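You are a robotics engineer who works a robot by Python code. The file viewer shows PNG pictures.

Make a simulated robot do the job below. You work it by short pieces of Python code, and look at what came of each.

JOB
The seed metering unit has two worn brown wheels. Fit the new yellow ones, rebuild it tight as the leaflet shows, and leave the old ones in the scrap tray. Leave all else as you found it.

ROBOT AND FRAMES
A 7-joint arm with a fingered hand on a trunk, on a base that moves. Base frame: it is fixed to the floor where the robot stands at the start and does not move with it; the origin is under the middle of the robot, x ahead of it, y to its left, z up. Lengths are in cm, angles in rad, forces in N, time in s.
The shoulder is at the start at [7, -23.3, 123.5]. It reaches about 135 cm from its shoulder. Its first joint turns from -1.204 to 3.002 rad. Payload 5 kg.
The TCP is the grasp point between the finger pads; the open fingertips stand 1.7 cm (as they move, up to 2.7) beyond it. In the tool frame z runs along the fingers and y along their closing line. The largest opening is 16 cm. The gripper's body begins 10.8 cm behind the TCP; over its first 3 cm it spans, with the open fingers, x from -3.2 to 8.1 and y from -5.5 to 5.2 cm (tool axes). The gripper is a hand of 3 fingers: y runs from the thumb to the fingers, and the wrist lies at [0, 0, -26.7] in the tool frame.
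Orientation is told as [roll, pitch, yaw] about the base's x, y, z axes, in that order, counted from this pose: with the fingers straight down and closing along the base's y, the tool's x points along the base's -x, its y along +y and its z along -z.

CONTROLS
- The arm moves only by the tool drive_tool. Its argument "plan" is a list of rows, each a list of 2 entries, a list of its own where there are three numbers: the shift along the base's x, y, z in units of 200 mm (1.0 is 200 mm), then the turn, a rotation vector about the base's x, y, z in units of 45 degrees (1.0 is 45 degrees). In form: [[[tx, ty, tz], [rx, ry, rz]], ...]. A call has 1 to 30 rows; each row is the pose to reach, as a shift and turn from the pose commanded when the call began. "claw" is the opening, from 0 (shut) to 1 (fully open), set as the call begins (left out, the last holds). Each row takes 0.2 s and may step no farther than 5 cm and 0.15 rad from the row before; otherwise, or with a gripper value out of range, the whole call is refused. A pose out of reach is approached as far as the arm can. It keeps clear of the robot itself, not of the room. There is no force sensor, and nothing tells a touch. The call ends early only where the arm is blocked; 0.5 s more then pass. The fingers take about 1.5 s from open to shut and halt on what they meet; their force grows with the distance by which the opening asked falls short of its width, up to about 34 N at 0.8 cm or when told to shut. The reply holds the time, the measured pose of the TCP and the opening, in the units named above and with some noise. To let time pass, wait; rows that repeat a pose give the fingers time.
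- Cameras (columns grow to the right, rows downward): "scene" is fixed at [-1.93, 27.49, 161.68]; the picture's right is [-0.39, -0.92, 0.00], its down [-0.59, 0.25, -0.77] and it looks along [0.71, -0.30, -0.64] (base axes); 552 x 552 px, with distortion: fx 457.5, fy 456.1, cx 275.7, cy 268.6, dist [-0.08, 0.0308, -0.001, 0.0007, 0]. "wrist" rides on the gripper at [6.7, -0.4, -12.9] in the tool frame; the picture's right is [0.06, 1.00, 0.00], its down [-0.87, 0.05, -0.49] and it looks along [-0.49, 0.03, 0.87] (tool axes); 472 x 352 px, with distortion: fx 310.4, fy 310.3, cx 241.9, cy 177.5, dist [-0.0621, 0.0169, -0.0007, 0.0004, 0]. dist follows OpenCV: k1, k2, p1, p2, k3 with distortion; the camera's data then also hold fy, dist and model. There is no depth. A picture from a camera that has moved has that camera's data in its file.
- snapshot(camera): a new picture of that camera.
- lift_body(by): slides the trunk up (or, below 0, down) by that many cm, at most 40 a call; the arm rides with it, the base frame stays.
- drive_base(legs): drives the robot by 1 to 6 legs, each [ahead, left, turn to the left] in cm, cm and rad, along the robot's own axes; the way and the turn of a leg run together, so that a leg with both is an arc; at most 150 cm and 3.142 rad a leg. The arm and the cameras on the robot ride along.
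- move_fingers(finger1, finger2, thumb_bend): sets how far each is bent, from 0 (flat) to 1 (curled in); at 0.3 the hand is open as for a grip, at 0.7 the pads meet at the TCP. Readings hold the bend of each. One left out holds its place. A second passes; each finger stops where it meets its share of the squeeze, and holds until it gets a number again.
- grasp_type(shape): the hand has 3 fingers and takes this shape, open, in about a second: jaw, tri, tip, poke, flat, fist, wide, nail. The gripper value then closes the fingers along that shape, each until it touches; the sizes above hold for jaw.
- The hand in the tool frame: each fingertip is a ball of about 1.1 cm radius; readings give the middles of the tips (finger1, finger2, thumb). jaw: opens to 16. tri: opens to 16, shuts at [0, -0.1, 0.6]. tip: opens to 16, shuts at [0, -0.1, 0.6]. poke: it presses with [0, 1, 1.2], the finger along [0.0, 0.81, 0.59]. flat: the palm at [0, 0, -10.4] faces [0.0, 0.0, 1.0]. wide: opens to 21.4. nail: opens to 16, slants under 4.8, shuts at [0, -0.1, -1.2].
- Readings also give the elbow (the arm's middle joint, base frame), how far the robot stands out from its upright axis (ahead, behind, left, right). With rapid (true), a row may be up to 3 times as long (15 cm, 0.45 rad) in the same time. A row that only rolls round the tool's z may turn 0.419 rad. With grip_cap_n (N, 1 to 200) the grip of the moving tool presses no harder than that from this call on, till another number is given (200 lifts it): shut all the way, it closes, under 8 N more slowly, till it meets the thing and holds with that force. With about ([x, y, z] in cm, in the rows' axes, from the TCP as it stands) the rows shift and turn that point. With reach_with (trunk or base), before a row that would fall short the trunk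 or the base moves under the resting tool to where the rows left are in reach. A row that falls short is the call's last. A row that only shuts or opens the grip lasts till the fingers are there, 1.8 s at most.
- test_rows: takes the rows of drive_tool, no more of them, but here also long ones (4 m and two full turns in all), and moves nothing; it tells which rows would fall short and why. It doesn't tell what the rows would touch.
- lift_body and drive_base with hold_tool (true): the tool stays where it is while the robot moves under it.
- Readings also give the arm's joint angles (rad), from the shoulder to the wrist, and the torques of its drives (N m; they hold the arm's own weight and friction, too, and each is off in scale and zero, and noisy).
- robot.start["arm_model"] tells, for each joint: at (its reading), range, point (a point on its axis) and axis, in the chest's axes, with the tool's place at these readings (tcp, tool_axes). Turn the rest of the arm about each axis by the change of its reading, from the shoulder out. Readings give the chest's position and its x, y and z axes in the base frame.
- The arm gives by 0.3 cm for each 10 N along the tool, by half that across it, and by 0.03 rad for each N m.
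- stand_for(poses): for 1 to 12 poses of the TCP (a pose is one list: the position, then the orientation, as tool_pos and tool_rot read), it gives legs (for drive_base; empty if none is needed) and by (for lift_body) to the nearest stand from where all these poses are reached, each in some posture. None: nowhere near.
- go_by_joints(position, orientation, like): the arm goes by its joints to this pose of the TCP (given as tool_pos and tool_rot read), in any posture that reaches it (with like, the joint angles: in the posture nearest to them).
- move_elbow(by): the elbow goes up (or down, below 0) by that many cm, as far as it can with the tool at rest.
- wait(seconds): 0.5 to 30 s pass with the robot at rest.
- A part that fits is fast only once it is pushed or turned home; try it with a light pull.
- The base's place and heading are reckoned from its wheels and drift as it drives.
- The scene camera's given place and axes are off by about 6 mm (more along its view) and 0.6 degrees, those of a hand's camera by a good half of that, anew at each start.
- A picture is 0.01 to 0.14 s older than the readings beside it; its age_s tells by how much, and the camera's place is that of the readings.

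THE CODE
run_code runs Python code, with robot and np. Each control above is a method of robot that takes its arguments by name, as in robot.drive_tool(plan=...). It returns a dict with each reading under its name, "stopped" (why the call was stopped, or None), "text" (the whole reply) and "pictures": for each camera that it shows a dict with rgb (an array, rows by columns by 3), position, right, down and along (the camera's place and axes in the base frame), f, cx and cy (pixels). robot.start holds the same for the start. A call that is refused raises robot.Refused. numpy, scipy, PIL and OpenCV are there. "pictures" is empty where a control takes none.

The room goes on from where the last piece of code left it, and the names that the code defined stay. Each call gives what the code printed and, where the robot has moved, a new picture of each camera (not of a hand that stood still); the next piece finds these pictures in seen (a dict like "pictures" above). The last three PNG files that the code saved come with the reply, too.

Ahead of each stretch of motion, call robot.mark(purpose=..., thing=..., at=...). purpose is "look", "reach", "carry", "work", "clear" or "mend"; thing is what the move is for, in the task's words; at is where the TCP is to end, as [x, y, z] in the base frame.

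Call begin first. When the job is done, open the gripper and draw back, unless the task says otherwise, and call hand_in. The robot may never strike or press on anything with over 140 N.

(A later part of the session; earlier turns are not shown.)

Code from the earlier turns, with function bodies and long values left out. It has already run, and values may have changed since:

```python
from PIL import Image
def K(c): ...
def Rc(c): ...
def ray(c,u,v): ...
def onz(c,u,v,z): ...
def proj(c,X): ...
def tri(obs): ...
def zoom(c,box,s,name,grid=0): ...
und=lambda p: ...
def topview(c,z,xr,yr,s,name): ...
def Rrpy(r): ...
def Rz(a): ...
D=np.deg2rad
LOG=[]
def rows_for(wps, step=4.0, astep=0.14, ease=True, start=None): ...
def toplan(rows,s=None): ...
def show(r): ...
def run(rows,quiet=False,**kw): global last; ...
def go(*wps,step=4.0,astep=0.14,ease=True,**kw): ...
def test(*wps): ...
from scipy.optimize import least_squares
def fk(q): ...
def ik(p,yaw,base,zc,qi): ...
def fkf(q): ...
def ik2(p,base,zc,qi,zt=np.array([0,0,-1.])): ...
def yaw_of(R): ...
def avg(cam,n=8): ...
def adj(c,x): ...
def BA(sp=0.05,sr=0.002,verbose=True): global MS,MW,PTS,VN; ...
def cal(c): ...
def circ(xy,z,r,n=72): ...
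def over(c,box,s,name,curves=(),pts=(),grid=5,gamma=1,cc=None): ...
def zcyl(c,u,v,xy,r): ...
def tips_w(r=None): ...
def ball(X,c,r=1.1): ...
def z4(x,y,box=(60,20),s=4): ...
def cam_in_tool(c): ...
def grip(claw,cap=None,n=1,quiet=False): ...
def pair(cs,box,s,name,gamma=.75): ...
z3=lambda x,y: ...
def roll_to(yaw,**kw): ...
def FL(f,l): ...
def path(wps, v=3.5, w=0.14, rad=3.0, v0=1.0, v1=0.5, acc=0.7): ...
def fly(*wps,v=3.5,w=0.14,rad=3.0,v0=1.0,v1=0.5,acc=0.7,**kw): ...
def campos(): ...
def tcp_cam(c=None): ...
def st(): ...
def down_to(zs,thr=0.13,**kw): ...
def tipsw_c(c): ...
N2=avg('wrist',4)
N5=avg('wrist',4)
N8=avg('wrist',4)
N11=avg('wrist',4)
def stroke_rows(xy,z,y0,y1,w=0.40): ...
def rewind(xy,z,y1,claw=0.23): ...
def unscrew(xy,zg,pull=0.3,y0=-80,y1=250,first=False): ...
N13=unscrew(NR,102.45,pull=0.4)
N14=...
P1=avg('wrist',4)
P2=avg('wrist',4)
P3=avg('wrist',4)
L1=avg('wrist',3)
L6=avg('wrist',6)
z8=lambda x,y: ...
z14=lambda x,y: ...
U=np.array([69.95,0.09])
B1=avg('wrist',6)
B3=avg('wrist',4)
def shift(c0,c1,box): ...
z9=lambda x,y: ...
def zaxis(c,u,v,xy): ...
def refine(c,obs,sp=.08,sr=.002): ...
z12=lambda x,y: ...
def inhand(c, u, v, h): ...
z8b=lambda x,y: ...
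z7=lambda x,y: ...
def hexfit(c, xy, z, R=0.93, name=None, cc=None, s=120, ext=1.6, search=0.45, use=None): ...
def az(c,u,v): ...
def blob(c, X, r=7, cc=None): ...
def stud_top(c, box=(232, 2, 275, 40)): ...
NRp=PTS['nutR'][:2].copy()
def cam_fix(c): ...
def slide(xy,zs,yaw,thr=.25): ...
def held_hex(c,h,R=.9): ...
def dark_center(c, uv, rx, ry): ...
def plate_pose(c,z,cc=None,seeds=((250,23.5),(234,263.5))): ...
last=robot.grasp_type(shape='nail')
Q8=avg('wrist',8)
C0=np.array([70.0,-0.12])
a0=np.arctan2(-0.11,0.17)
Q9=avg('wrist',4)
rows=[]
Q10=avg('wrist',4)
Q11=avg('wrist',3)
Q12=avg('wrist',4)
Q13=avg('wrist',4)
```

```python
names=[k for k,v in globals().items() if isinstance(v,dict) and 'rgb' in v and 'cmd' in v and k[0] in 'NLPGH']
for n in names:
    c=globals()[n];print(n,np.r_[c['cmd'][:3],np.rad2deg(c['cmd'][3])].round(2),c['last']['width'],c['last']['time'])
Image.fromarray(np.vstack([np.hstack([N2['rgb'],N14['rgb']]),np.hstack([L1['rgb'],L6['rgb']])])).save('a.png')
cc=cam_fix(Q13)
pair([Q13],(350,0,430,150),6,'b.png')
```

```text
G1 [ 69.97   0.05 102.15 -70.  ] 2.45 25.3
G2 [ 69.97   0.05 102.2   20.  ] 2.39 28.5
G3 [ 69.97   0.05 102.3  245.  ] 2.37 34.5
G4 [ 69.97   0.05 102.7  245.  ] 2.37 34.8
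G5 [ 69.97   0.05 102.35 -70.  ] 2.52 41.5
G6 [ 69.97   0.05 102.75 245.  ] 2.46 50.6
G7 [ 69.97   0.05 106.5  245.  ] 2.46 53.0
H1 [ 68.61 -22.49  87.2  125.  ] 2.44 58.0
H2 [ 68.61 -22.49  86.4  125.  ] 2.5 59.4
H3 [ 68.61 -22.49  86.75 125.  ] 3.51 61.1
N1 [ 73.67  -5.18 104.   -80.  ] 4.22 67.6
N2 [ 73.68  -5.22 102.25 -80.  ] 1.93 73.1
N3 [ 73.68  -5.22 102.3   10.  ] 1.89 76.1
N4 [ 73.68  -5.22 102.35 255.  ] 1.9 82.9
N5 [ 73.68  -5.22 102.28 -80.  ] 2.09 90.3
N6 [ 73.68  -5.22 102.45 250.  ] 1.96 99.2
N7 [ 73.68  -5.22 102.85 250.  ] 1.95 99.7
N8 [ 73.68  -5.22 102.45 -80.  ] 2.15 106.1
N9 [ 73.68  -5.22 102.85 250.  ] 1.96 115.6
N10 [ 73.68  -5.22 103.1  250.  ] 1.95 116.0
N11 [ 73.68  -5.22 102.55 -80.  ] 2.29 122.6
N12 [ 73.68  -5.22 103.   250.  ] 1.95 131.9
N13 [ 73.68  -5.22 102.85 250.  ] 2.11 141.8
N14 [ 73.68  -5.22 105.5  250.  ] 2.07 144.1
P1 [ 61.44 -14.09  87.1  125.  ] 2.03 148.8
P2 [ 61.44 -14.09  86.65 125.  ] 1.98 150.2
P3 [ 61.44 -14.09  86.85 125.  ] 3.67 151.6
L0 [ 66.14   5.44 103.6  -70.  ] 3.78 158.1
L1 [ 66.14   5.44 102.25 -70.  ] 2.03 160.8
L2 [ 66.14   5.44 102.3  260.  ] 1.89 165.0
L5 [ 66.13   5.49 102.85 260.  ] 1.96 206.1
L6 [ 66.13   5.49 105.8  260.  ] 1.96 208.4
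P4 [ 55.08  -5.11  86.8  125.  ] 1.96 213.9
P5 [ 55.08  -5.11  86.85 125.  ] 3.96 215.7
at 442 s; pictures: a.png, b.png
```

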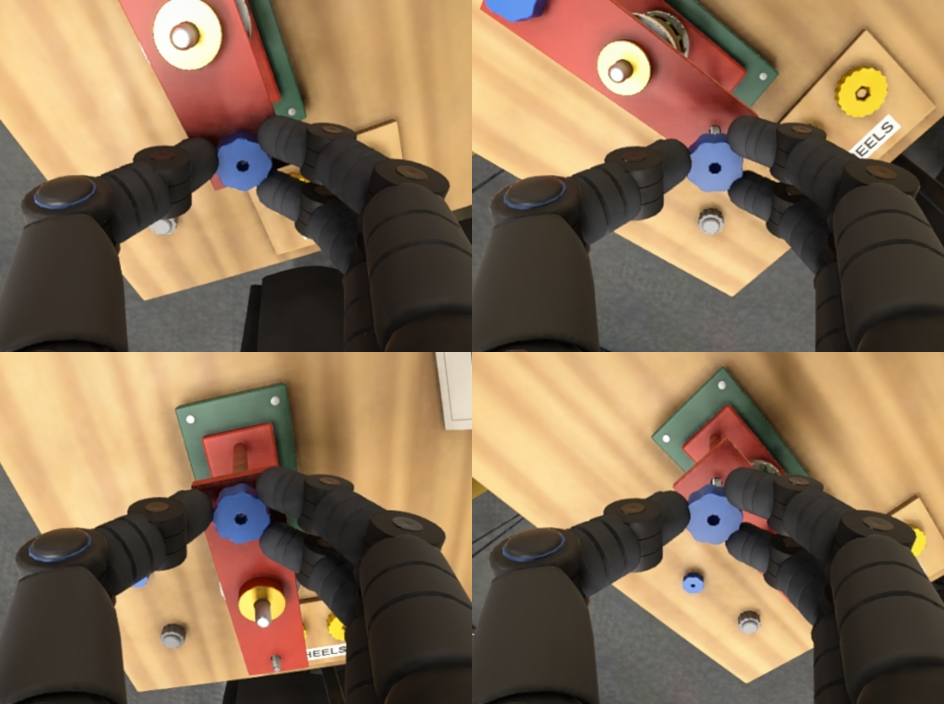

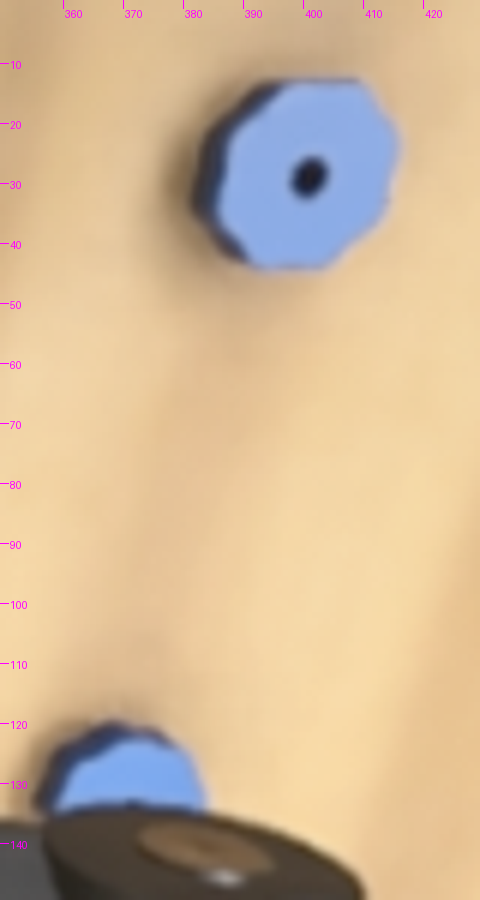

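```python
n1=onz(cam_fix(Q13),400.8,28.8,86.62)[:2];print(n1)
A1=n1+np.array([0.1,-0.1])
robot.mark(purpose='reach',thing='blue nut',at=[*A1,86.85])
last=robot.grasp_type(shape='tri')
fly((63,-11,105.5,125),(*A1,98,125),(*A1,90.0,125),claw=0.27,v=4.0,v1=0.8,quiet=True);st()
K1=avg('wrist',4)
pair([P3,K1],(190,100,300,220),5,'a.png')
```

```text
[ 61.139 -13.789]
   tcp_cam [ 61.031 -13.833  90.147] d [-0.208  0.056  0.147] rpy [  0.03  -0.12 125.11] tq [45.53, -2.11, 10.09, -0.69, 0.11, -0.09, -0.1] w 4.29
at 446 s; pictures: scene, wrist, a.png
```

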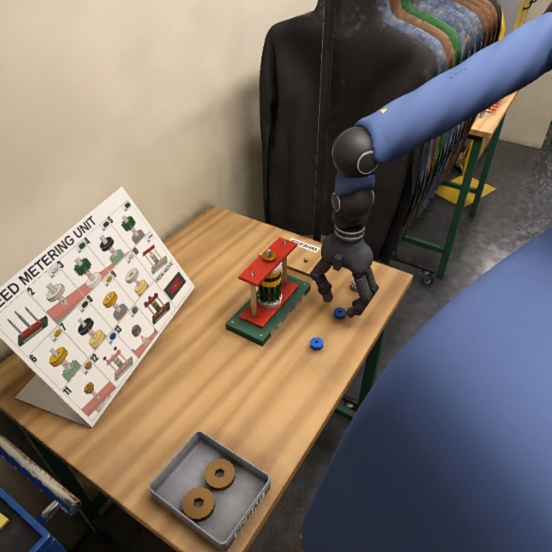

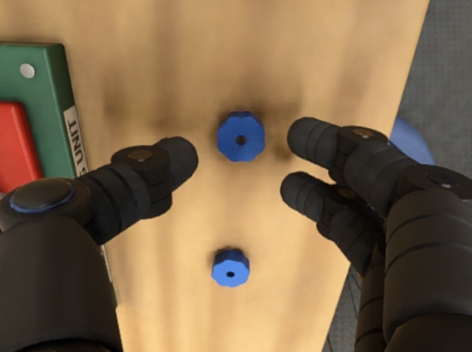

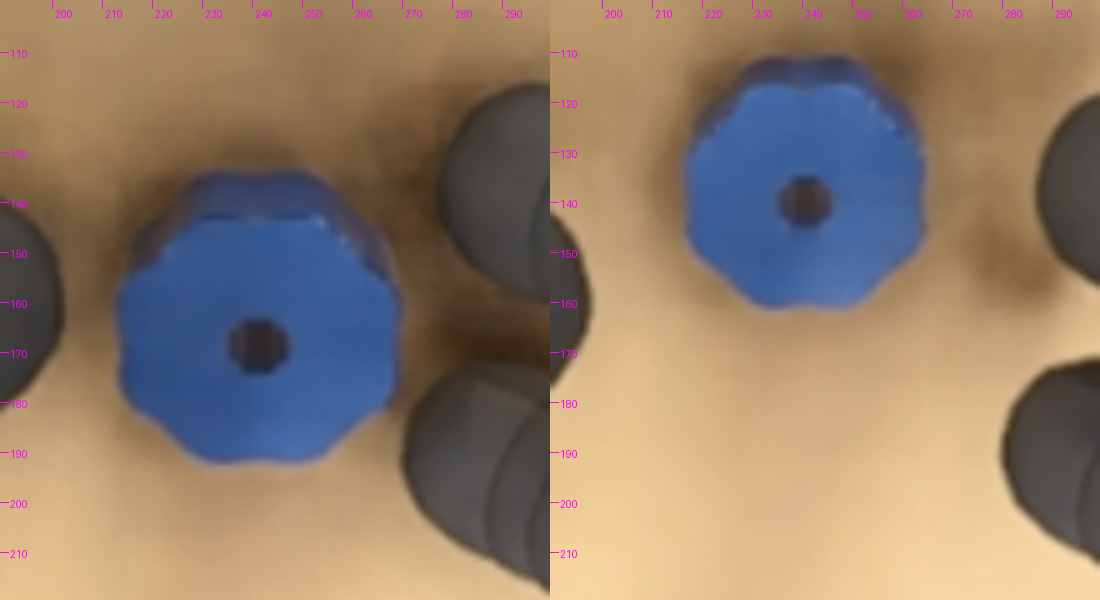

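```python
e,et=inhand(K1,240.5,139.8,86.62-90.05);print(e,et, inhand(P3,241.2,168.6,86.62-86.88))
A1=A1+e
go((*A1,86.88,125),step=1.4,claw=0.24,quiet=True);st()
grip(0.0,cap=200,quiet=True);st();print(last['fingertips'])
K2=avg('wrist',3)
pair([P1,P2,K2],(190,110,300,220),4,'a.png')
```

```text
[ 0.025 -0.061] [0.071 0.013 3.43 ] (array([-0.15 ,  0.119]), array([-0.183,  0.055,  0.26 ]))
   tcp_cam [ 61.174 -13.796  86.807] d [-0.09   0.154 -0.073] rpy [ -0.05  -0.05 125.23] tq [45.32, -2.05, 10.0, 0.4, 0.3, 0.07, -0.04] w 3.77
   tcp_cam [ 61.182 -13.752  86.776] d [-0.082  0.198 -0.104] rpy [ -0.14  -0.05 125.22] tq [44.4, -1.09, 9.02, -0.57, 0.06, 0.01, -0.08] w 2.04
[[1.49, 1.94, 0.64], [-1.46, 2.09, 0.69], [0.02, -2.13, 0.54]]
at 449 s; pictures: scene, wrist, a.png
```

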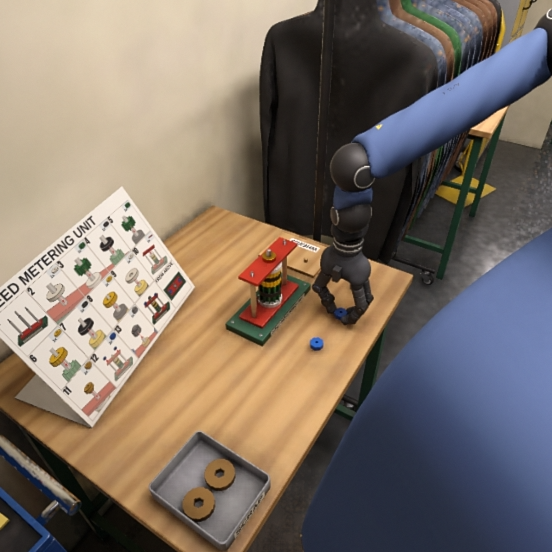

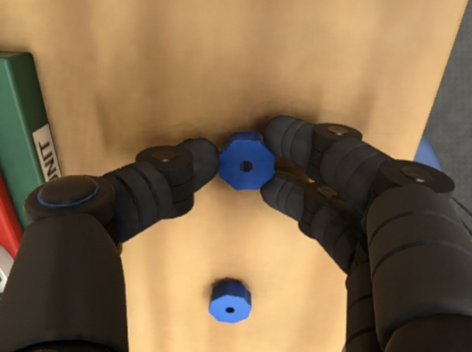

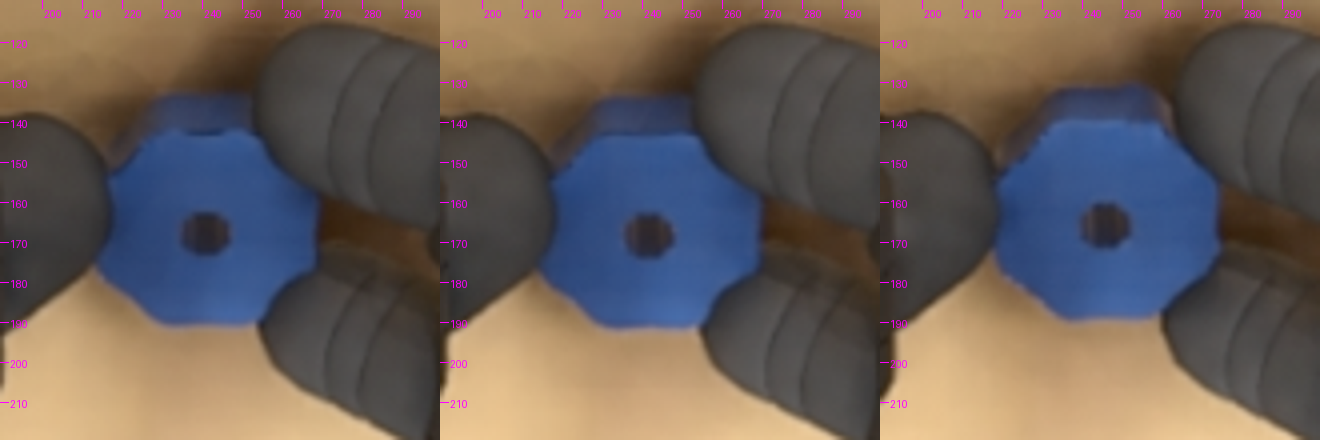

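```python
robot.mark(purpose='carry',thing='blue nut',at=[73.68,-5.22,102.45])
NRc=np.array([73.68,-5.22])
fly((*A1,92,130),(*A1,104,185),(68,-9,106.5,220),(*NRc,106.3,245),(*NRc,105.3,250),v=3.5,v1=0.5,quiet=True);st();print(last['fingertips'])
K3=avg('wrist',6)
pair([N14,K3],(190,100,300,220),5,'a.png')
pair([N14,K3],(110,30,200,110),6,'b.png')
```

```text
tcp_cam [ 73.626  -5.322 105.159] d [-0.054 -0.102 -0.141] rpy [  -0.01    0.19 -110.11] tq [49.2, -0.47, 10.34, -4.94, 0.15, -0.24, -0.14] w 2.06
[[1.49, 1.94, 0.64], [-1.46, 2.09, 0.69], [0.01, -1.94, 0.44]]
at 453 s; pictures: scene, wrist, a.png, b.png
```

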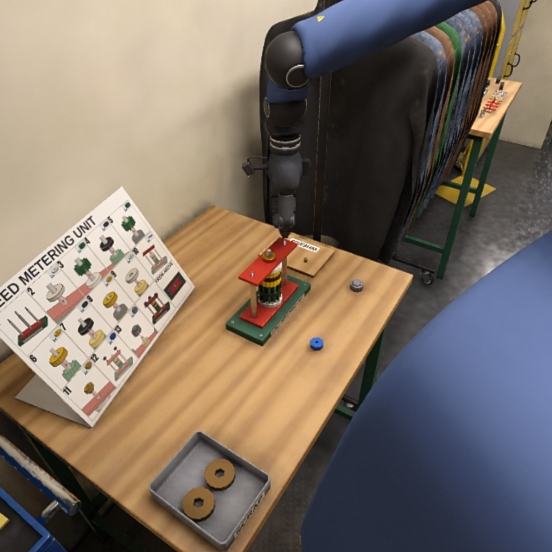

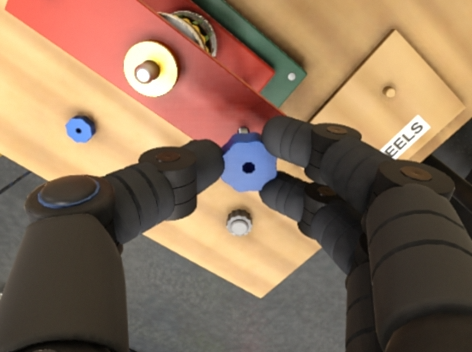

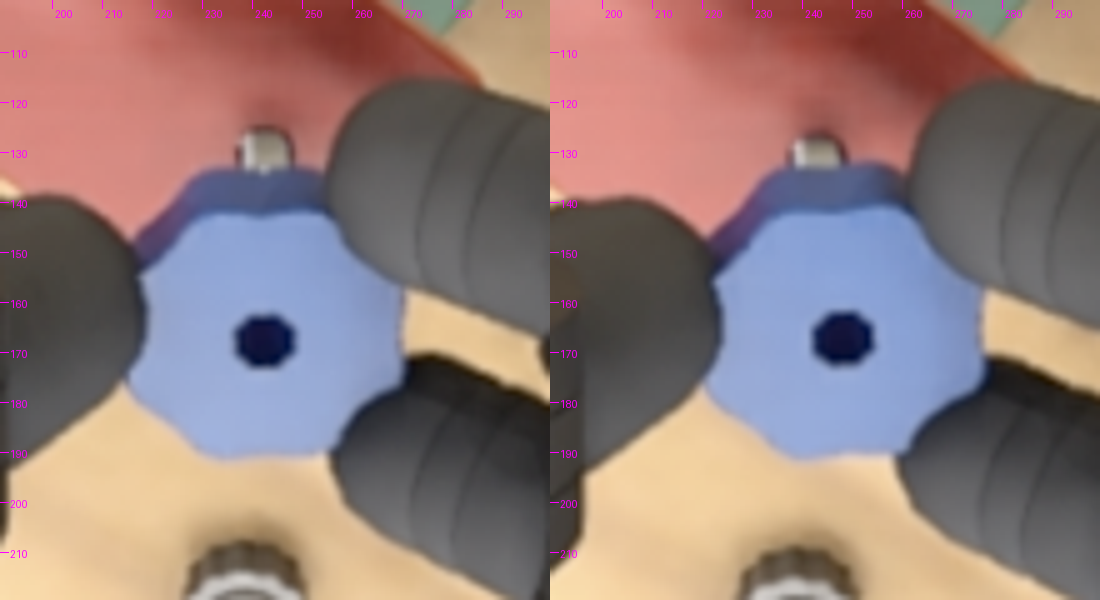

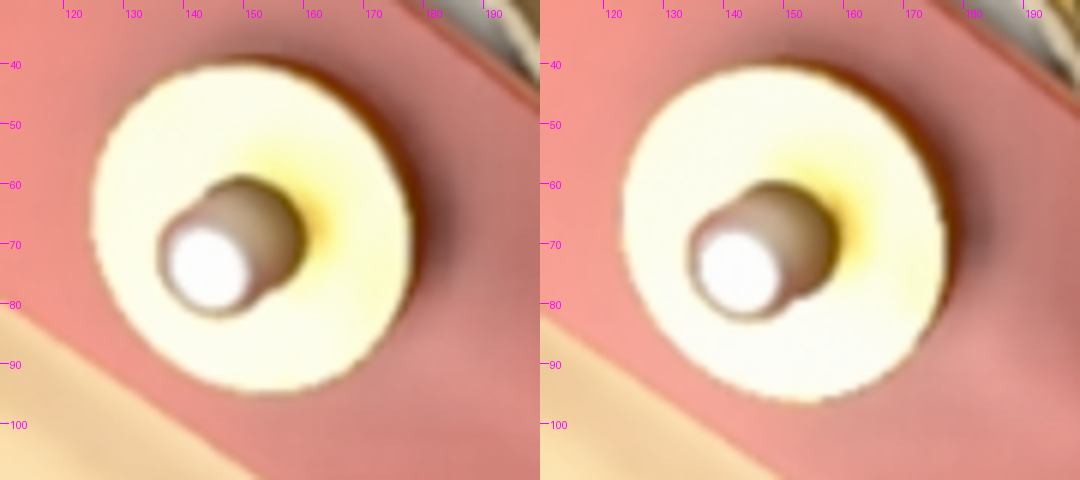

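```python
def blob(c,uv,r,ch=2,bright=False):
    g=c['rgb'][...,ch].astype(float) if ch is not None else c['rgb'].astype(float).min(2)
    vv,uu=np.mgrid[:g.shape[0],:g.shape[1]]
    for it in range(3):
        m=(uu-uv[0])**2+(vv-uv[1])**2<r*r
        lo,hi=np.percentile(g[m],[8,92]);w=np.clip((g-lo)/(hi-lo),0,1);w=np.clip(((w if bright else 1-w)-.3)/.4,0,1)*m
        uv=np.array([(w*uu).sum(),(w*vv).sum()])/w.sum()
    return uv,np.sqrt(w.sum()/np.pi)
def flange(c,uv):
    import cv2
    a=c['rgb'].astype(int);m=((a[...,1]>200)&(a[...,0]>200)).astype(np.uint8)
    vv,uu=np.mgrid[:m.shape[0],:m.shape[1]];m*=((uu-uv[0])**2+(vv-uv[1])**2<33**2)
    cs,_=cv2.findContours(m,cv2.RETR_EXTERNAL,cv2.CHAIN_APPROX_NONE);cn=max(cs,key=len)[:,0].astype(float)
    return cn
K3=avg('wrist',8)
for n,c,h in [('N14',N14,-0.25),('K3',K3,-0.21)]:
    hb=blob(c,(245,167),10);cc=cal(c);p,R=tcp_cam(c)
    cn=flange(c,(151,68));P=np.array([onz(cc,u,v,101.0)[:2] for u,v in cn])
    s=least_squares(lambda x:np.linalg.norm(P-x[:2],axis=1)-x[2],[70,0,1.5],loss='soft_l1',f_scale=.03).x
    tip=blob(c,(143.5,74.5),8.5,None,True)
    print(n,'tcp',p,'hole',hb,'nut',onz(cc,*hb[0],p[2]+h),inhand(c,*hb[0],h),'flange',s,'tip',onz(cc,*tip[0],102.64))
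    over(c,(225,115,262,180),14,'o_%s.png'%n,[circ(NRp,100.15,0.4),circ(NRp,100.15,0.29),circ(NRp,101.4,0.29)])
```

```text
N14 tcp [ 73.597  -5.195 105.574] hole (array([242.448, 167.818]), np.float64(5.832229386286308)) nut [ 73.659  -5.356 105.324] (array([ 0.063, -0.161]), array([-0.129,  0.114,  0.25 ])) flange [69.894  0.011  1.449] tip [ 69.914  -0.009 102.64 ]
K3 tcp [ 73.626  -5.322 105.159] hole (array([248.158, 167.342]), np.float64(5.892423128258514)) nut [ 73.975  -5.519 104.949] (array([ 0.349, -0.197]), array([-0.066,  0.396,  0.21 ])) flange [69.986 -0.081  1.445] tip [ 70.024  -0.076 102.64 ]
at 453 s; pictures: o_N14.png, o_K3.png
```

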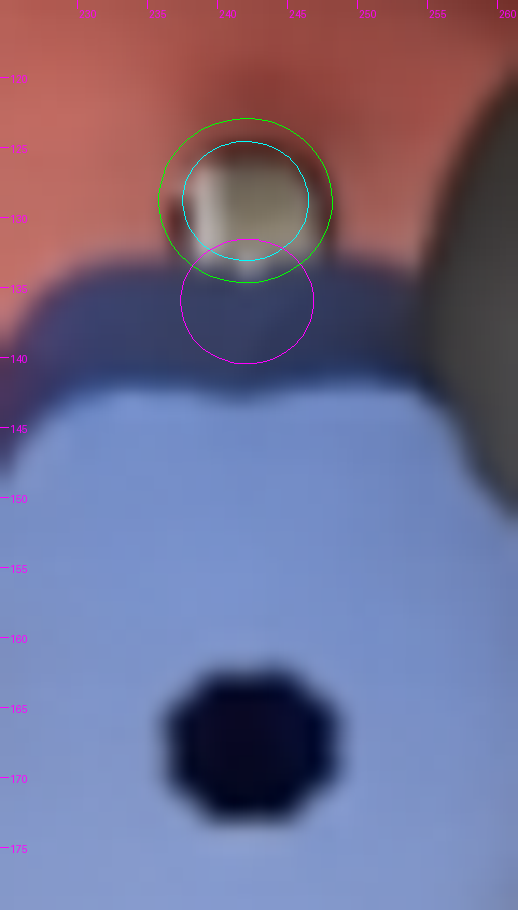

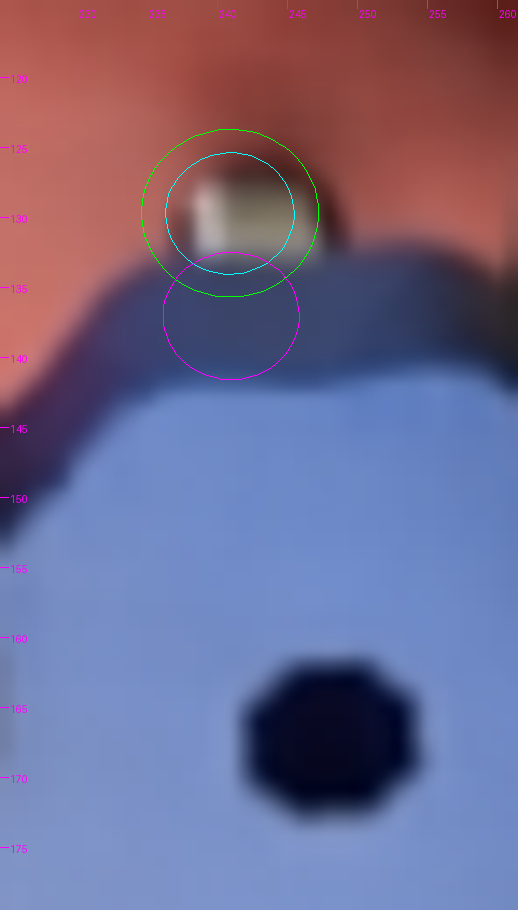

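```python
R1=np.array([73.46,-5.11])
go((*R1,103.7,250),step=0.8,quiet=True);st()
K4=avg('wrist',5)
def nutcheck(c,h,seed,stud,hs=(245,167)):
    hb=blob(c,hs,10);cc=cal(c);p,R=tcp_cam(c)
    u,v=proj(cc,np.r_[U[:2],101.0])[0]
    cn=flange(c,(u,v));P=np.array([onz(cc,u,v,101.0)[:2] for u,v in cn])
    s=least_squares(lambda x:np.linalg.norm(P-x[:2],axis=1)-x[2],[70,0,1.5],loss='soft_l1',f_scale=.03).x
    nut=onz(cc,*hb[0],p[2]+h)[:2];print('hole',hb[0],'flange',s,'nut-stud',nut-(stud+s[:2]-U[:2]))
    return nut-(stud+s[:2]-U[:2])
for c,h in [(N13,-.25),(N14,-.25),(K3,-.21),(K4,-.21)]:
    try: nutcheck(c,h,None,NRp)
    except Exception as ex: print(ex)
pair([K3,K4],(190,100,300,220),5,'a.png')
```

```text
tcp_cam [ 73.39   -5.141 103.682] d [-0.07  -0.031 -0.018] rpy [  -0.12    0.15 -110.1 ] tq [48.76, 0.32, 10.3, -4.56, 0.0, -0.14, -0.03] w 2.06
hole [242.674 168.236] flange [69.879  0.071  1.454] nut-stud [ 0.069 -0.12 ]
hole [242.448 167.818] flange [69.894  0.011  1.449] nut-stud [ 0.007 -0.055]
hole [248.158 167.342] flange [69.986 -0.081  1.445] nut-stud [ 0.231 -0.126]
hole [248.188 167.342] flange [69.838 -0.032  1.458] nut-stud [0.144 0.006]
at 455 s; pictures: scene, wrist, a.png
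```

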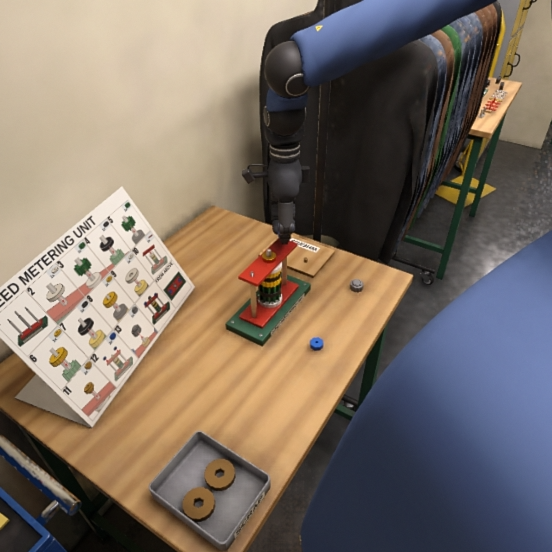

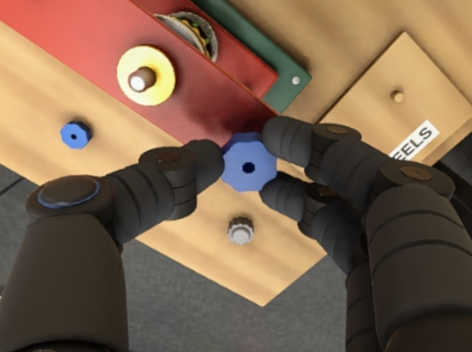

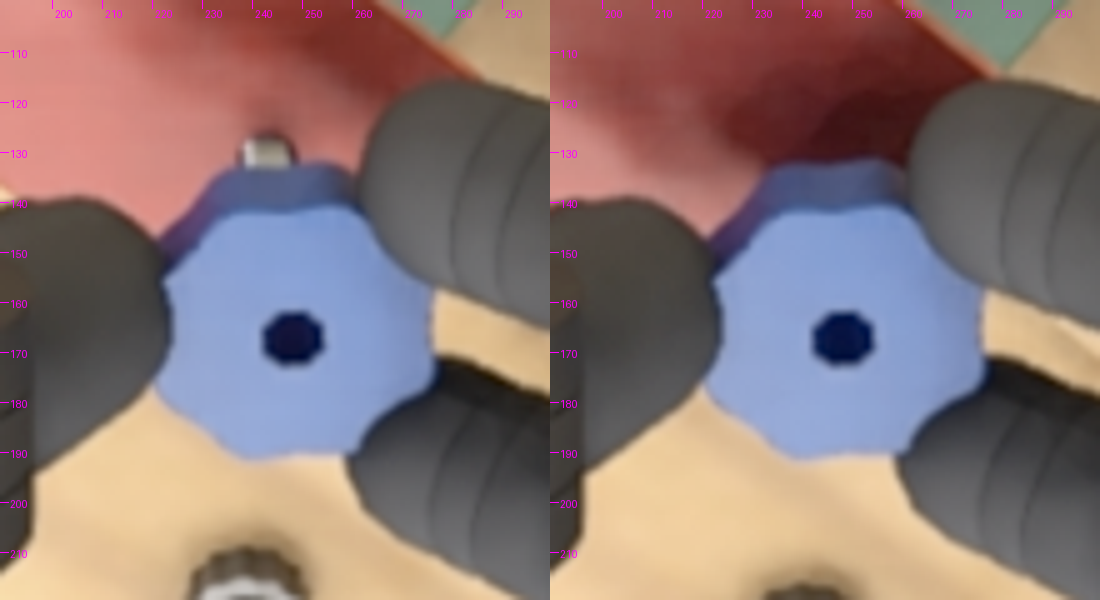

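```python
def pose_fit(c,extra=()):
    cc0=cal(c)
    u,v=proj(cc0,np.r_[U[:2],101.0])[0];cn=flange(c,(u,v))[::3]
    obs=[]
    for X,r,br,ch in extra:
        uv=proj(cc0,X)[0]
        if 10<uv[0]<460 and 8<uv[1]<340: obs.append((X,blob(c,uv,r,ch,br)[0]))
    def f(x):
        cc=adj(cc0,x[:6]);P=np.array([onz(cc,u,v,101.0)[:2] for u,v in cn])
        r=(np.linalg.norm(P-U[:2],axis=1)-1.452)/.04/2
        o=[(proj(cc,X)[0]-uv)/.4 for X,uv in obs]
        return np.r_[r,np.ravel(o),x[:3]/.1,x[3:6]/.002]
    s=least_squares(f,np.zeros(6),loss='soft_l1');cc=adj(cc0,s.x)
    return cc,s.x,[(proj(cc,X)[0]-uv).round(1) for X,uv in obs]
ex=[(PTS['shaft'],8.5,True,None),(PTS['sBR'],7,True,None)]
for n,h in [('N6',-.25),('N9',-.25),('N12',-.25),('N13',-.25),('N14',-.25),('K3',-.22),('K4',-.22)]:
    c=globals()[n];cc,x,res=pose_fit(c,ex);p,R=tcp_cam(c);hb=blob(c,(245,167),10)
    z=p[2]+h+(cc['position']-cal(c)['position'])[2]
    print(n,x[:3].round(2),res,'hole',hb[0].round(1),round(hb[1],2),'nut',onz(cc,*hb[0],z))
```

```text
N6 [-0.08  0.03 -0.  ] [array([-0.5,  0.4]), array([-0.3,  0. ])] hole [242.4 166.2] 5.85 nut [ 73.784  -5.139 102.101]
N9 [-0.06  0.01 -0.01] [array([-1.2,  0.6]), array([-0.2, -0.2])] hole [242.5 164.3] 5.78 nut [ 73.801  -5.057 102.389]
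N12 [-0.03 -0.02  0.01] [array([-1.1,  0.6]), array([-0.3, -0.1])] hole [242.6 162.2] 5.76 nut [ 73.809  -5.014 102.542]
N13 [ 0.04 -0.03  0.04] [array([-0.7,  0.8]), array([-0.4, -0.1])] hole [242.7 168.2] 5.86 nut [ 73.743  -5.347 102.508]
N14 [ 0.02 -0.07  0.01] [array([-0.3,  0.1]), array([-0.2, -0.2])] hole [242.4 167.8] 5.83 nut [ 73.693  -5.28  105.284]
K3 [-0.06 -0.11 -0.07] [array([0. , 0.2]), array([-0.1,  0.1])] hole [248.2 167.3] 5.89 nut [ 73.938  -5.367 104.945]
K4 [ 0.04 -0.13  0.01] [array([-0.9,  0.9]), array([-0.1,  0.1])] hole [248.2 167.3] 5.92 nut [ 73.806  -5.244 103.393]
at 455 s; pictures: none, as the robot has not moved
```

```python
R1=np.array([73.38,-5.155])
ok=slide(R1,[103.4,103.0,102.7,102.35],250,thr=.25);print(ok,last['fingertips'])
K5=avg('wrist',5)
pair([N13,K5],(190,100,300,220),5,'a.png',gamma=.6)
```

```text
103.4   tcp_cam [ 73.46   -5.115 103.475] d [0.08  0.04  0.075] rpy [  -0.04    0.06 -110.19] tq [49.35, 1.13, 10.35, -4.47, 0.13, -0.12, 0.03] w 2.06
103.0   tcp_cam [ 73.283  -5.174 102.929] d [-0.097 -0.019 -0.071] rpy [  -0.04    0.19 -110.26] tq [49.76, 1.28, 10.85, -4.09, 0.24, -0.12, -0.15] w 2.03
102.7   tcp_cam [ 73.392  -5.15  102.682] d [ 0.012  0.005 -0.018] rpy [   0.03    0.17 -110.12] tq [48.65, -0.56, 10.05, -4.15, 0.11, -0.14, -0.17] w 2.03
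102.35   tcp_cam [ 73.412  -5.209 102.388] d [ 0.032 -0.054  0.038] rpy [   0.05    0.21 -110.18] tq [47.73, -0.13, 10.16, -3.02, -0.08, 0.97, -0.18] w 2.02
True [[1.49, 1.94, 0.64], [-1.48, 2.08, 0.55], [0.01, -1.94, 0.44]]
at 458 s; pictures: scene, wrist, a.png
```

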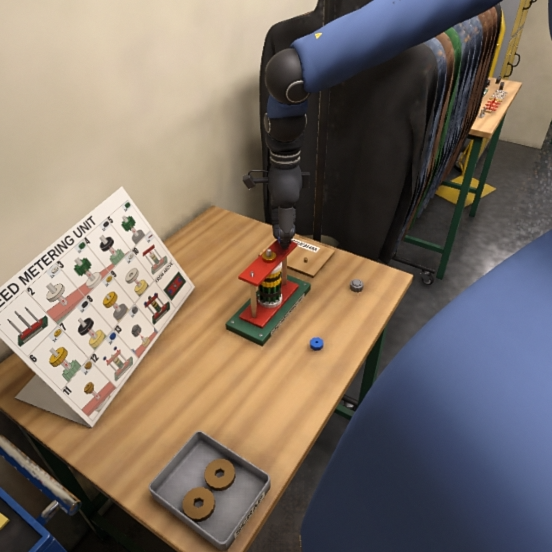

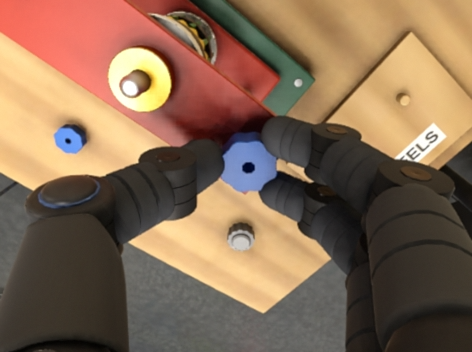

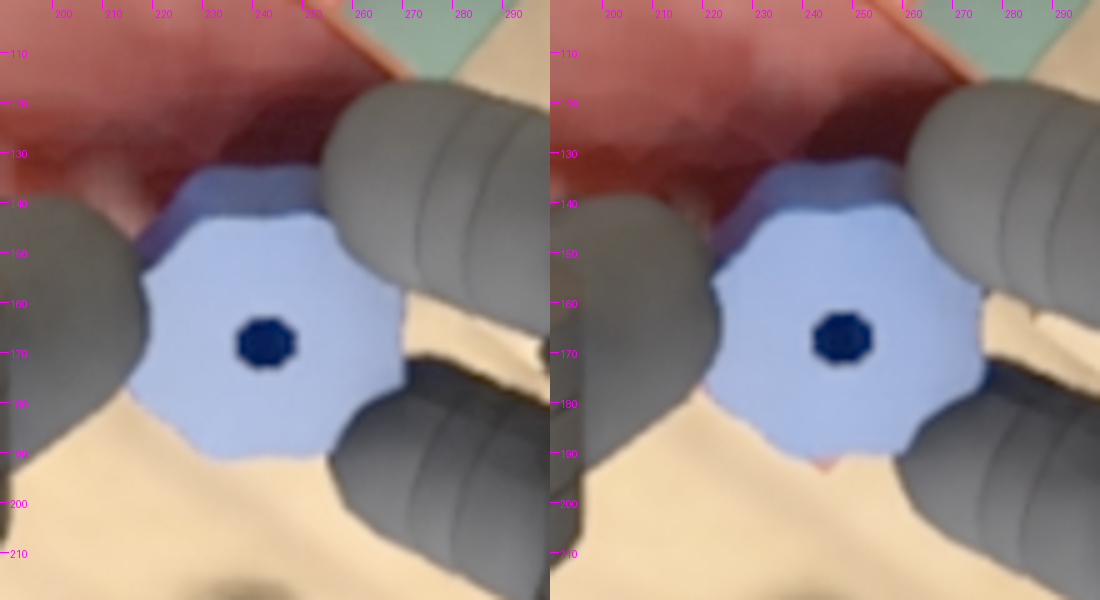

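```python
robot.mark(purpose='work',thing='blue nut',at=[73.68,-5.22,102.25])
def ecc_rows(ax,xy0,z0,z1,y0,y1,w=0.36):
    rows=stroke_rows(ax,z0,y0,y1,w);e=np.array(xy0)-ax;out=[]
    for r in rows:
        a=r[3]-D(y0);Rz=np.array([[np.cos(a),-np.sin(a)],[np.sin(a),np.cos(a)]]);f=a/(D(y1)-D(y0))
        out.append(np.r_[ax+Rz@e,z0+(z1-z0)*f,r[3]])
    return out
rows=[np.r_[R1,102.22,D(250)]]+ecc_rows(NRc,R1,102.22,102.15,250,-80)
run(rows,rapid=True,quiet=True);st();print(last['fingertips'],last['time'])
K6=avg('wrist',4)
pair([N11,N8,K6],(190,100,300,220),4,'a.png',gamma=.6)
```

```text
tcp_cam [ 73.309  -5.338 102.227] d [-0.079 -0.024  0.077] rpy [  0.08   0.05 -80.49] tq [48.45, -0.41, 10.96, -2.72, -0.24, 0.9, -0.06] w 1.97
[[1.52, 1.8, 0.6], [-1.45, 1.98, 0.59], [0.01, -1.94, 0.44]] 461.8
at 462 s; pictures: scene, wrist, a.png
```

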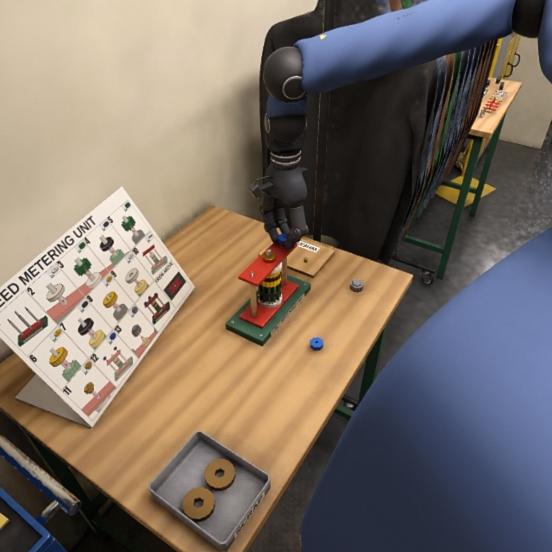

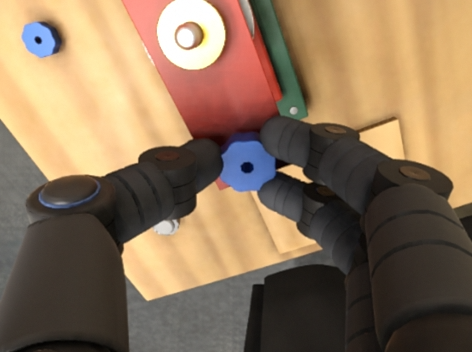

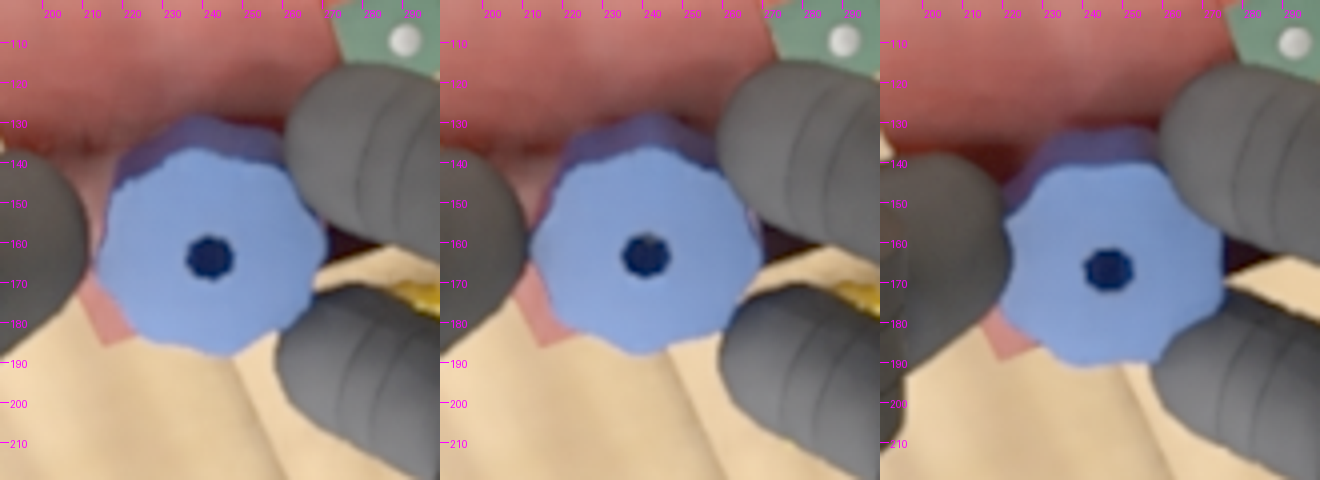

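```python
def screw(xy,z0,z1,y0,y1,claw=0.23):
    rewind(xy,z0,y0,claw)
    grip(0.0,quiet=True);p0=st();a=avg('wrist',3)
    run(stroke_rows(xy,z1,y0,y1),quiet=True);p1=st()
    print('t',last['time'],'sink %.2f'%(p0[2]-p1[2]),last['fingertips'],last['stopped'])
    return a,avg('wrist',3)
K7a,K7=screw(NRc,102.33,102.22,235,-80)
ims=[K7a,K7]
if abs(last['joint torques'][6])<0.35 and not last['stopped']:
    K8a,K8=screw(NRc,102.33,102.22,235,-80);ims+=[K8a,K8]
pair(ims,(205,120,285,205),4,'a.png',gamma=.6)
```

```text
tcp_cam [ 73.663  -5.296 102.253] d [-0.017 -0.076 -0.077] rpy [  -0.17   -0.01 -124.94] tq [47.74, 2.27, 7.05, -5.82, 0.24, 0.02, -0.07] w 2.1
   tcp_cam [ 73.635  -5.257 102.124] d [-0.045 -0.037 -0.096] rpy [ -0.19  -0.03 -79.85] tq [53.24, -0.6, 12.58, -2.8, 0.79, 0.42, -0.01] w 2.09
t 471.5 sink 0.13 [[1.45, 1.69, 0.49], [-1.45, 1.76, 0.57], [0.08, -2.18, 0.44]] None
   tcp_cam [ 73.539  -5.17  102.305] d [-0.141  0.05  -0.025] rpy [   0.12   -0.11 -124.98] tq [48.77, 1.75, 6.08, -6.78, -0.38, -0.67, 0.0] w 1.88
   tcp_cam [ 73.532  -5.294 102.217] d [-0.148 -0.074 -0.003] rpy [ -0.17   0.02 -80.17] tq [53.17, 1.38, 12.74, -4.07, 0.08, -1.21, -0.04] w 1.85
t 481.1 sink 0.09 [[1.5, 1.7, 0.64], [-1.5, 1.83, 0.59], [-0.03, -2.25, 0.38]] None
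at 481 s; pictures: scene, wrist, a.png
```

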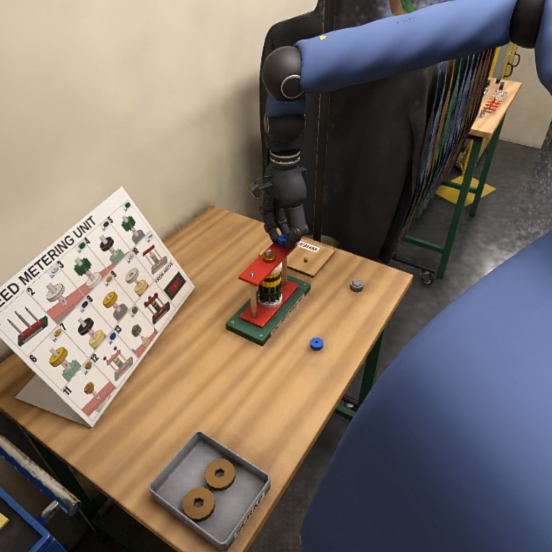

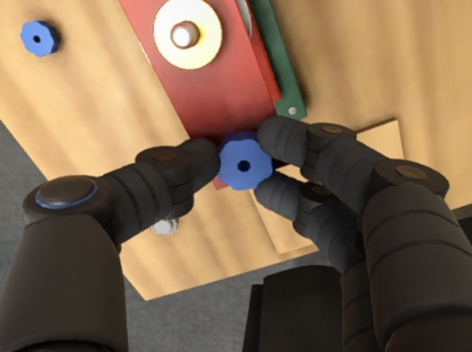

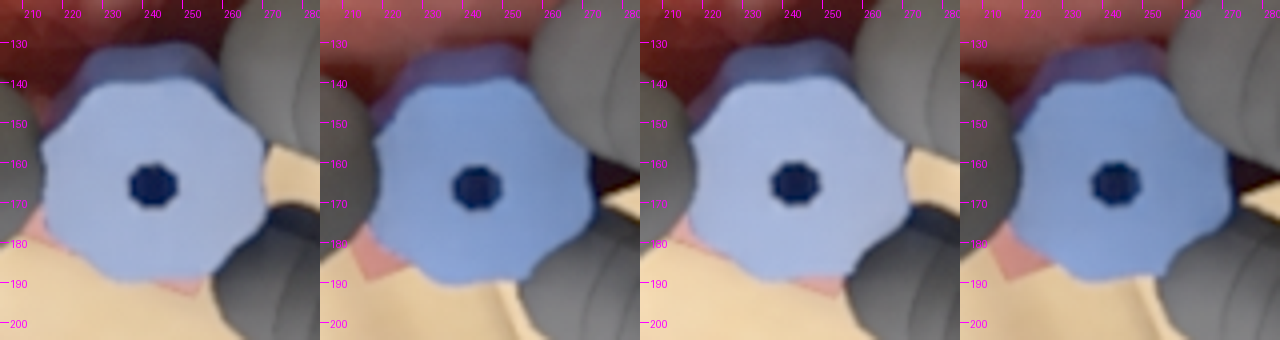

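```python
def nut_h(c,stud,ex=ex,seed=(243,165)):
    cc,x,res=pose_fit(c,ex);hb=blob(c,seed,10)
    zs=np.arange(101,103.5,.005);P=np.array([onz(cc,*hb[0],z)[:2] for z in zs]);d=np.linalg.norm(P-stud,axis=1);k=d.argmin()
    return zs[k].round(2),d[k].round(2),hb[0].round(1),tcp_cam(c)[0][2].round(2)
for n in ['N2','N5','N8','N11','K6','K7','K8']:
    print(n,nut_h(globals()[n],NRp))
pair([N2,N5,N8,K8],(228,150,258,180),10,'a.png',gamma=.5)
```

```text
N2 (np.float64(102.05), np.float64(0.08), array([242.3, 165.7]), np.float64(102.17))
N5 (np.float64(102.03), np.float64(0.04), array([241.2, 165.5]), np.float64(102.35))
N8 (np.float64(102.07), np.float64(0.04), array([241.1, 163.4]), np.float64(102.51))
N11 (np.float64(102.27), np.float64(0.09), array([242.1, 164. ]), np.float64(102.56))
K6 (np.float64(102.52), np.float64(0.02), array([246.7, 167.1]), np.float64(102.23))
K7 (np.float64(102.32), np.float64(0.14), array([243.7, 166.5]), np.float64(102.12))
K8 (np.float64(102.28), np.float64(0.07), array([243.5, 165.6]), np.float64(102.22))
at 481 s; pictures: a.png
```

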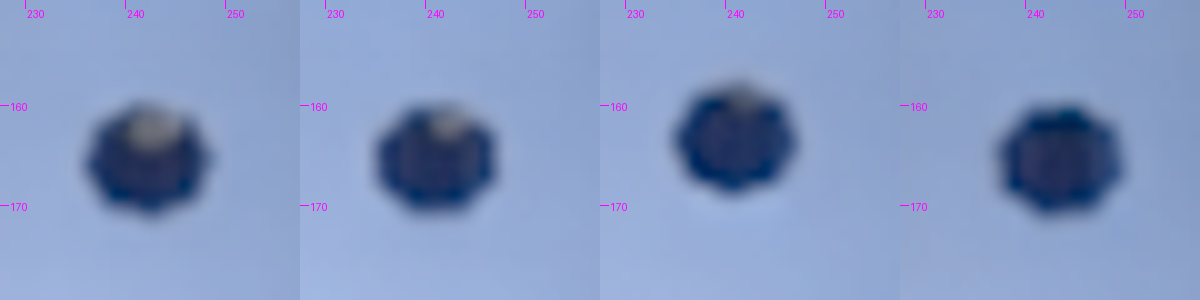

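```python
K9a,K9=screw(NRc,102.33,102.22,235,-80)
ims=[K9]
if abs(last['joint torques'][6])<0.35 and not last['stopped']:
    K10a,K10=screw(NRc,102.33,102.22,235,-80);ims+=[K10]
for c in ims: print(nut_h(c,NRp))
pair([N2,N5]+ims,(228,150,258,180),10,'a.png',gamma=.5)
pair([N2]+ims,(205,120,285,205),4,'b.png',gamma=.6)
```

```text
tcp_cam [ 73.578  -5.146 102.311] d [-0.102  0.074 -0.019] rpy [   0.1    -0.06 -125.02] tq [48.45, 3.54, 7.34, -6.87, 0.07, -0.4, -0.05] w 2.06
   tcp_cam [ 73.675  -5.266 102.138] d [-0.005 -0.046 -0.082] rpy [ -0.01  -0.06 -80.13] tq [52.99, 1.07, 13.12, -3.32, 0.73, -0.65, 0.02] w 2.02
t 490.6 sink 0.17 [[1.47, 1.6, 0.61], [-1.49, 1.67, 0.54], [0.01, -2.26, 0.39]] None
   tcp_cam [ 73.533  -5.17  102.164] d [-0.147  0.05  -0.166] rpy [  -0.14   -0.11 -125.07] tq [48.72, 2.32, 6.0, -7.31, -0.22, -0.71, -0.1] w 2.08
   tcp_cam [ 73.594  -5.26  102.199] d [-0.086 -0.04  -0.021] rpy [ -0.42   0.   -79.49] tq [52.13, 0.84, 12.48, -5.64, 0.02, -1.68, 0.38] w 2.08
t 500.1 sink -0.03 [[1.61, 1.78, 0.46], [-1.51, 1.93, 0.52], [0.0, -2.13, 0.41]] None
(np.float64(102.1), np.float64(0.09), array([241.9, 164.6]), np.float64(102.14))
(np.float64(102.24), np.float64(0.12), array([244.3, 164.4]), np.float64(102.2))
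at 500 s; pictures: scene, wrist, a.png, b.png
```

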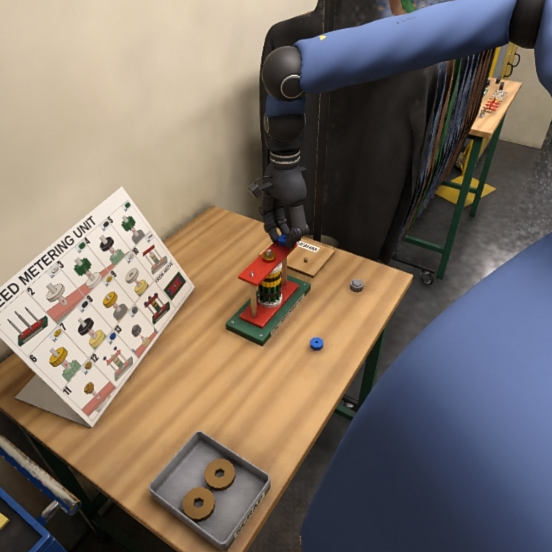

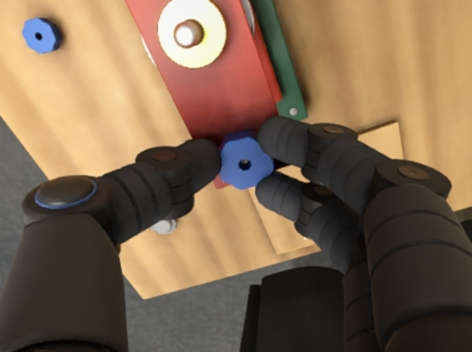

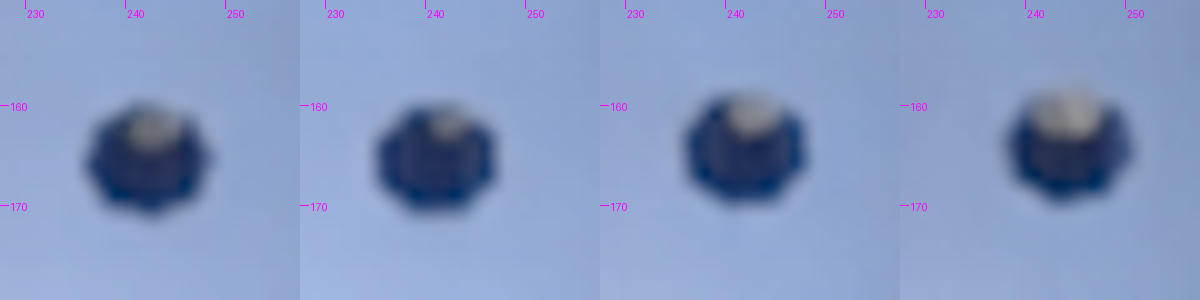

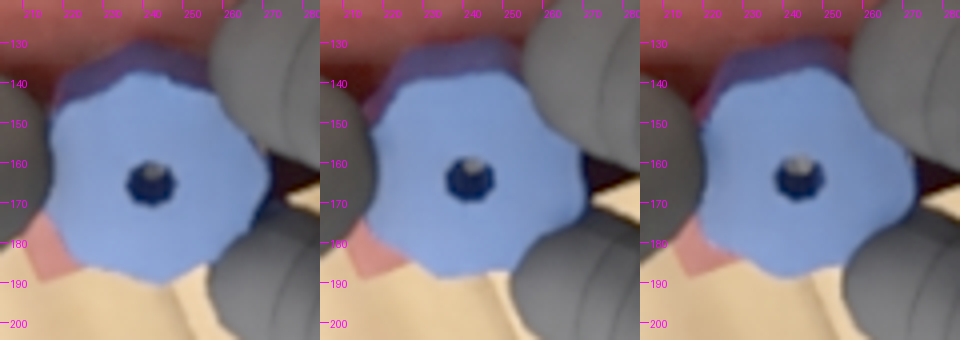

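```python
print([k for k in last.keys()])
print(last.get('joint angles'), [j['range'] for j in robot.start['arm_model']['joints']] if 'joints' in robot.start['arm_model'] else robot.start['arm_model'])
for l in LOG:
    if 20<l['time']<210 and abs(l['joint torques'][6])>0.2: print(l['time'],l['joint torques'],l['tool_rot'],l['width'])
```

```text
['stopped', 'text', 'time', 'tool_pos', 'tool_rot', 'width', 'shape', 'bend', 'fingertips', 'joint angles', 'joint torques', 'elbow', "joints allow a turn about the tool's z of", 'trunk travel left (down, up)', 'robot x, y, heading', 'stands out', 'chest position', 'chest axes', 'pictures']
[1.89, 0.429, -1.911, 1.831, -1.302, 0.229, 2.768] {'at': [-0.30875, 2.38063, 0.31695, 1.9607, -1.13115, 0.64682, 0.80233], 'range': [[-1.15192, 2.96706], [-0.40143, 2.56563], [-2.56563, 2.56563], [0.03491, 2.51327], [-1.46608, 1.46608], [-2.00713, 2.00713], [-3.00197, 3.00197]], 'point': [[6.62, -13.92, 0.14], [6.62, -22.71, 0.19], [10.29, -34.28, 11.88], [22.52, -60.41, 38.85], [59.25, -42.57, 26.74], [63.37, -46.59, 19.28], [63.4, -46.64, 13.78]], 'axis': [[0.0, -1.0, 0.0049], [-0.9536, 0.0015, 0.301], [0.2179, -0.6863, 0.6939], [-0.1, 0.6916, 0.7154], [0.5706, -0.5491, 0.6106], [0.695, 0.719, -0.0029], [0.0052, -0.009, -0.9999]], 'slides': [False, False, False, False, False, False, False], 'tcp': [63.51, -46.83, -7.39], 'tool_axes': [[-1.0, 0.0, -0.0052], [0.0001, 1.0, -0.009], [0.0052, -0.009, -0.9999]]}
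99.2 [48.74, 1.42, 7.86, -3.98, -1.81, 1.28, -0.25] [0.003, 0.008, -1.918] 1.96
115.6 [51.04, 1.87, 9.67, -5.18, -0.28, 0.86, -0.22] [0.001, 0.001, -1.917] 1.96
200.9 [47.85, 2.23, 12.19, -2.49, 0.09, -0.1, -0.22] [0.001, -0.002, -1.224] 3.76
at 500 s; pictures: none, as the robot has not moved
```

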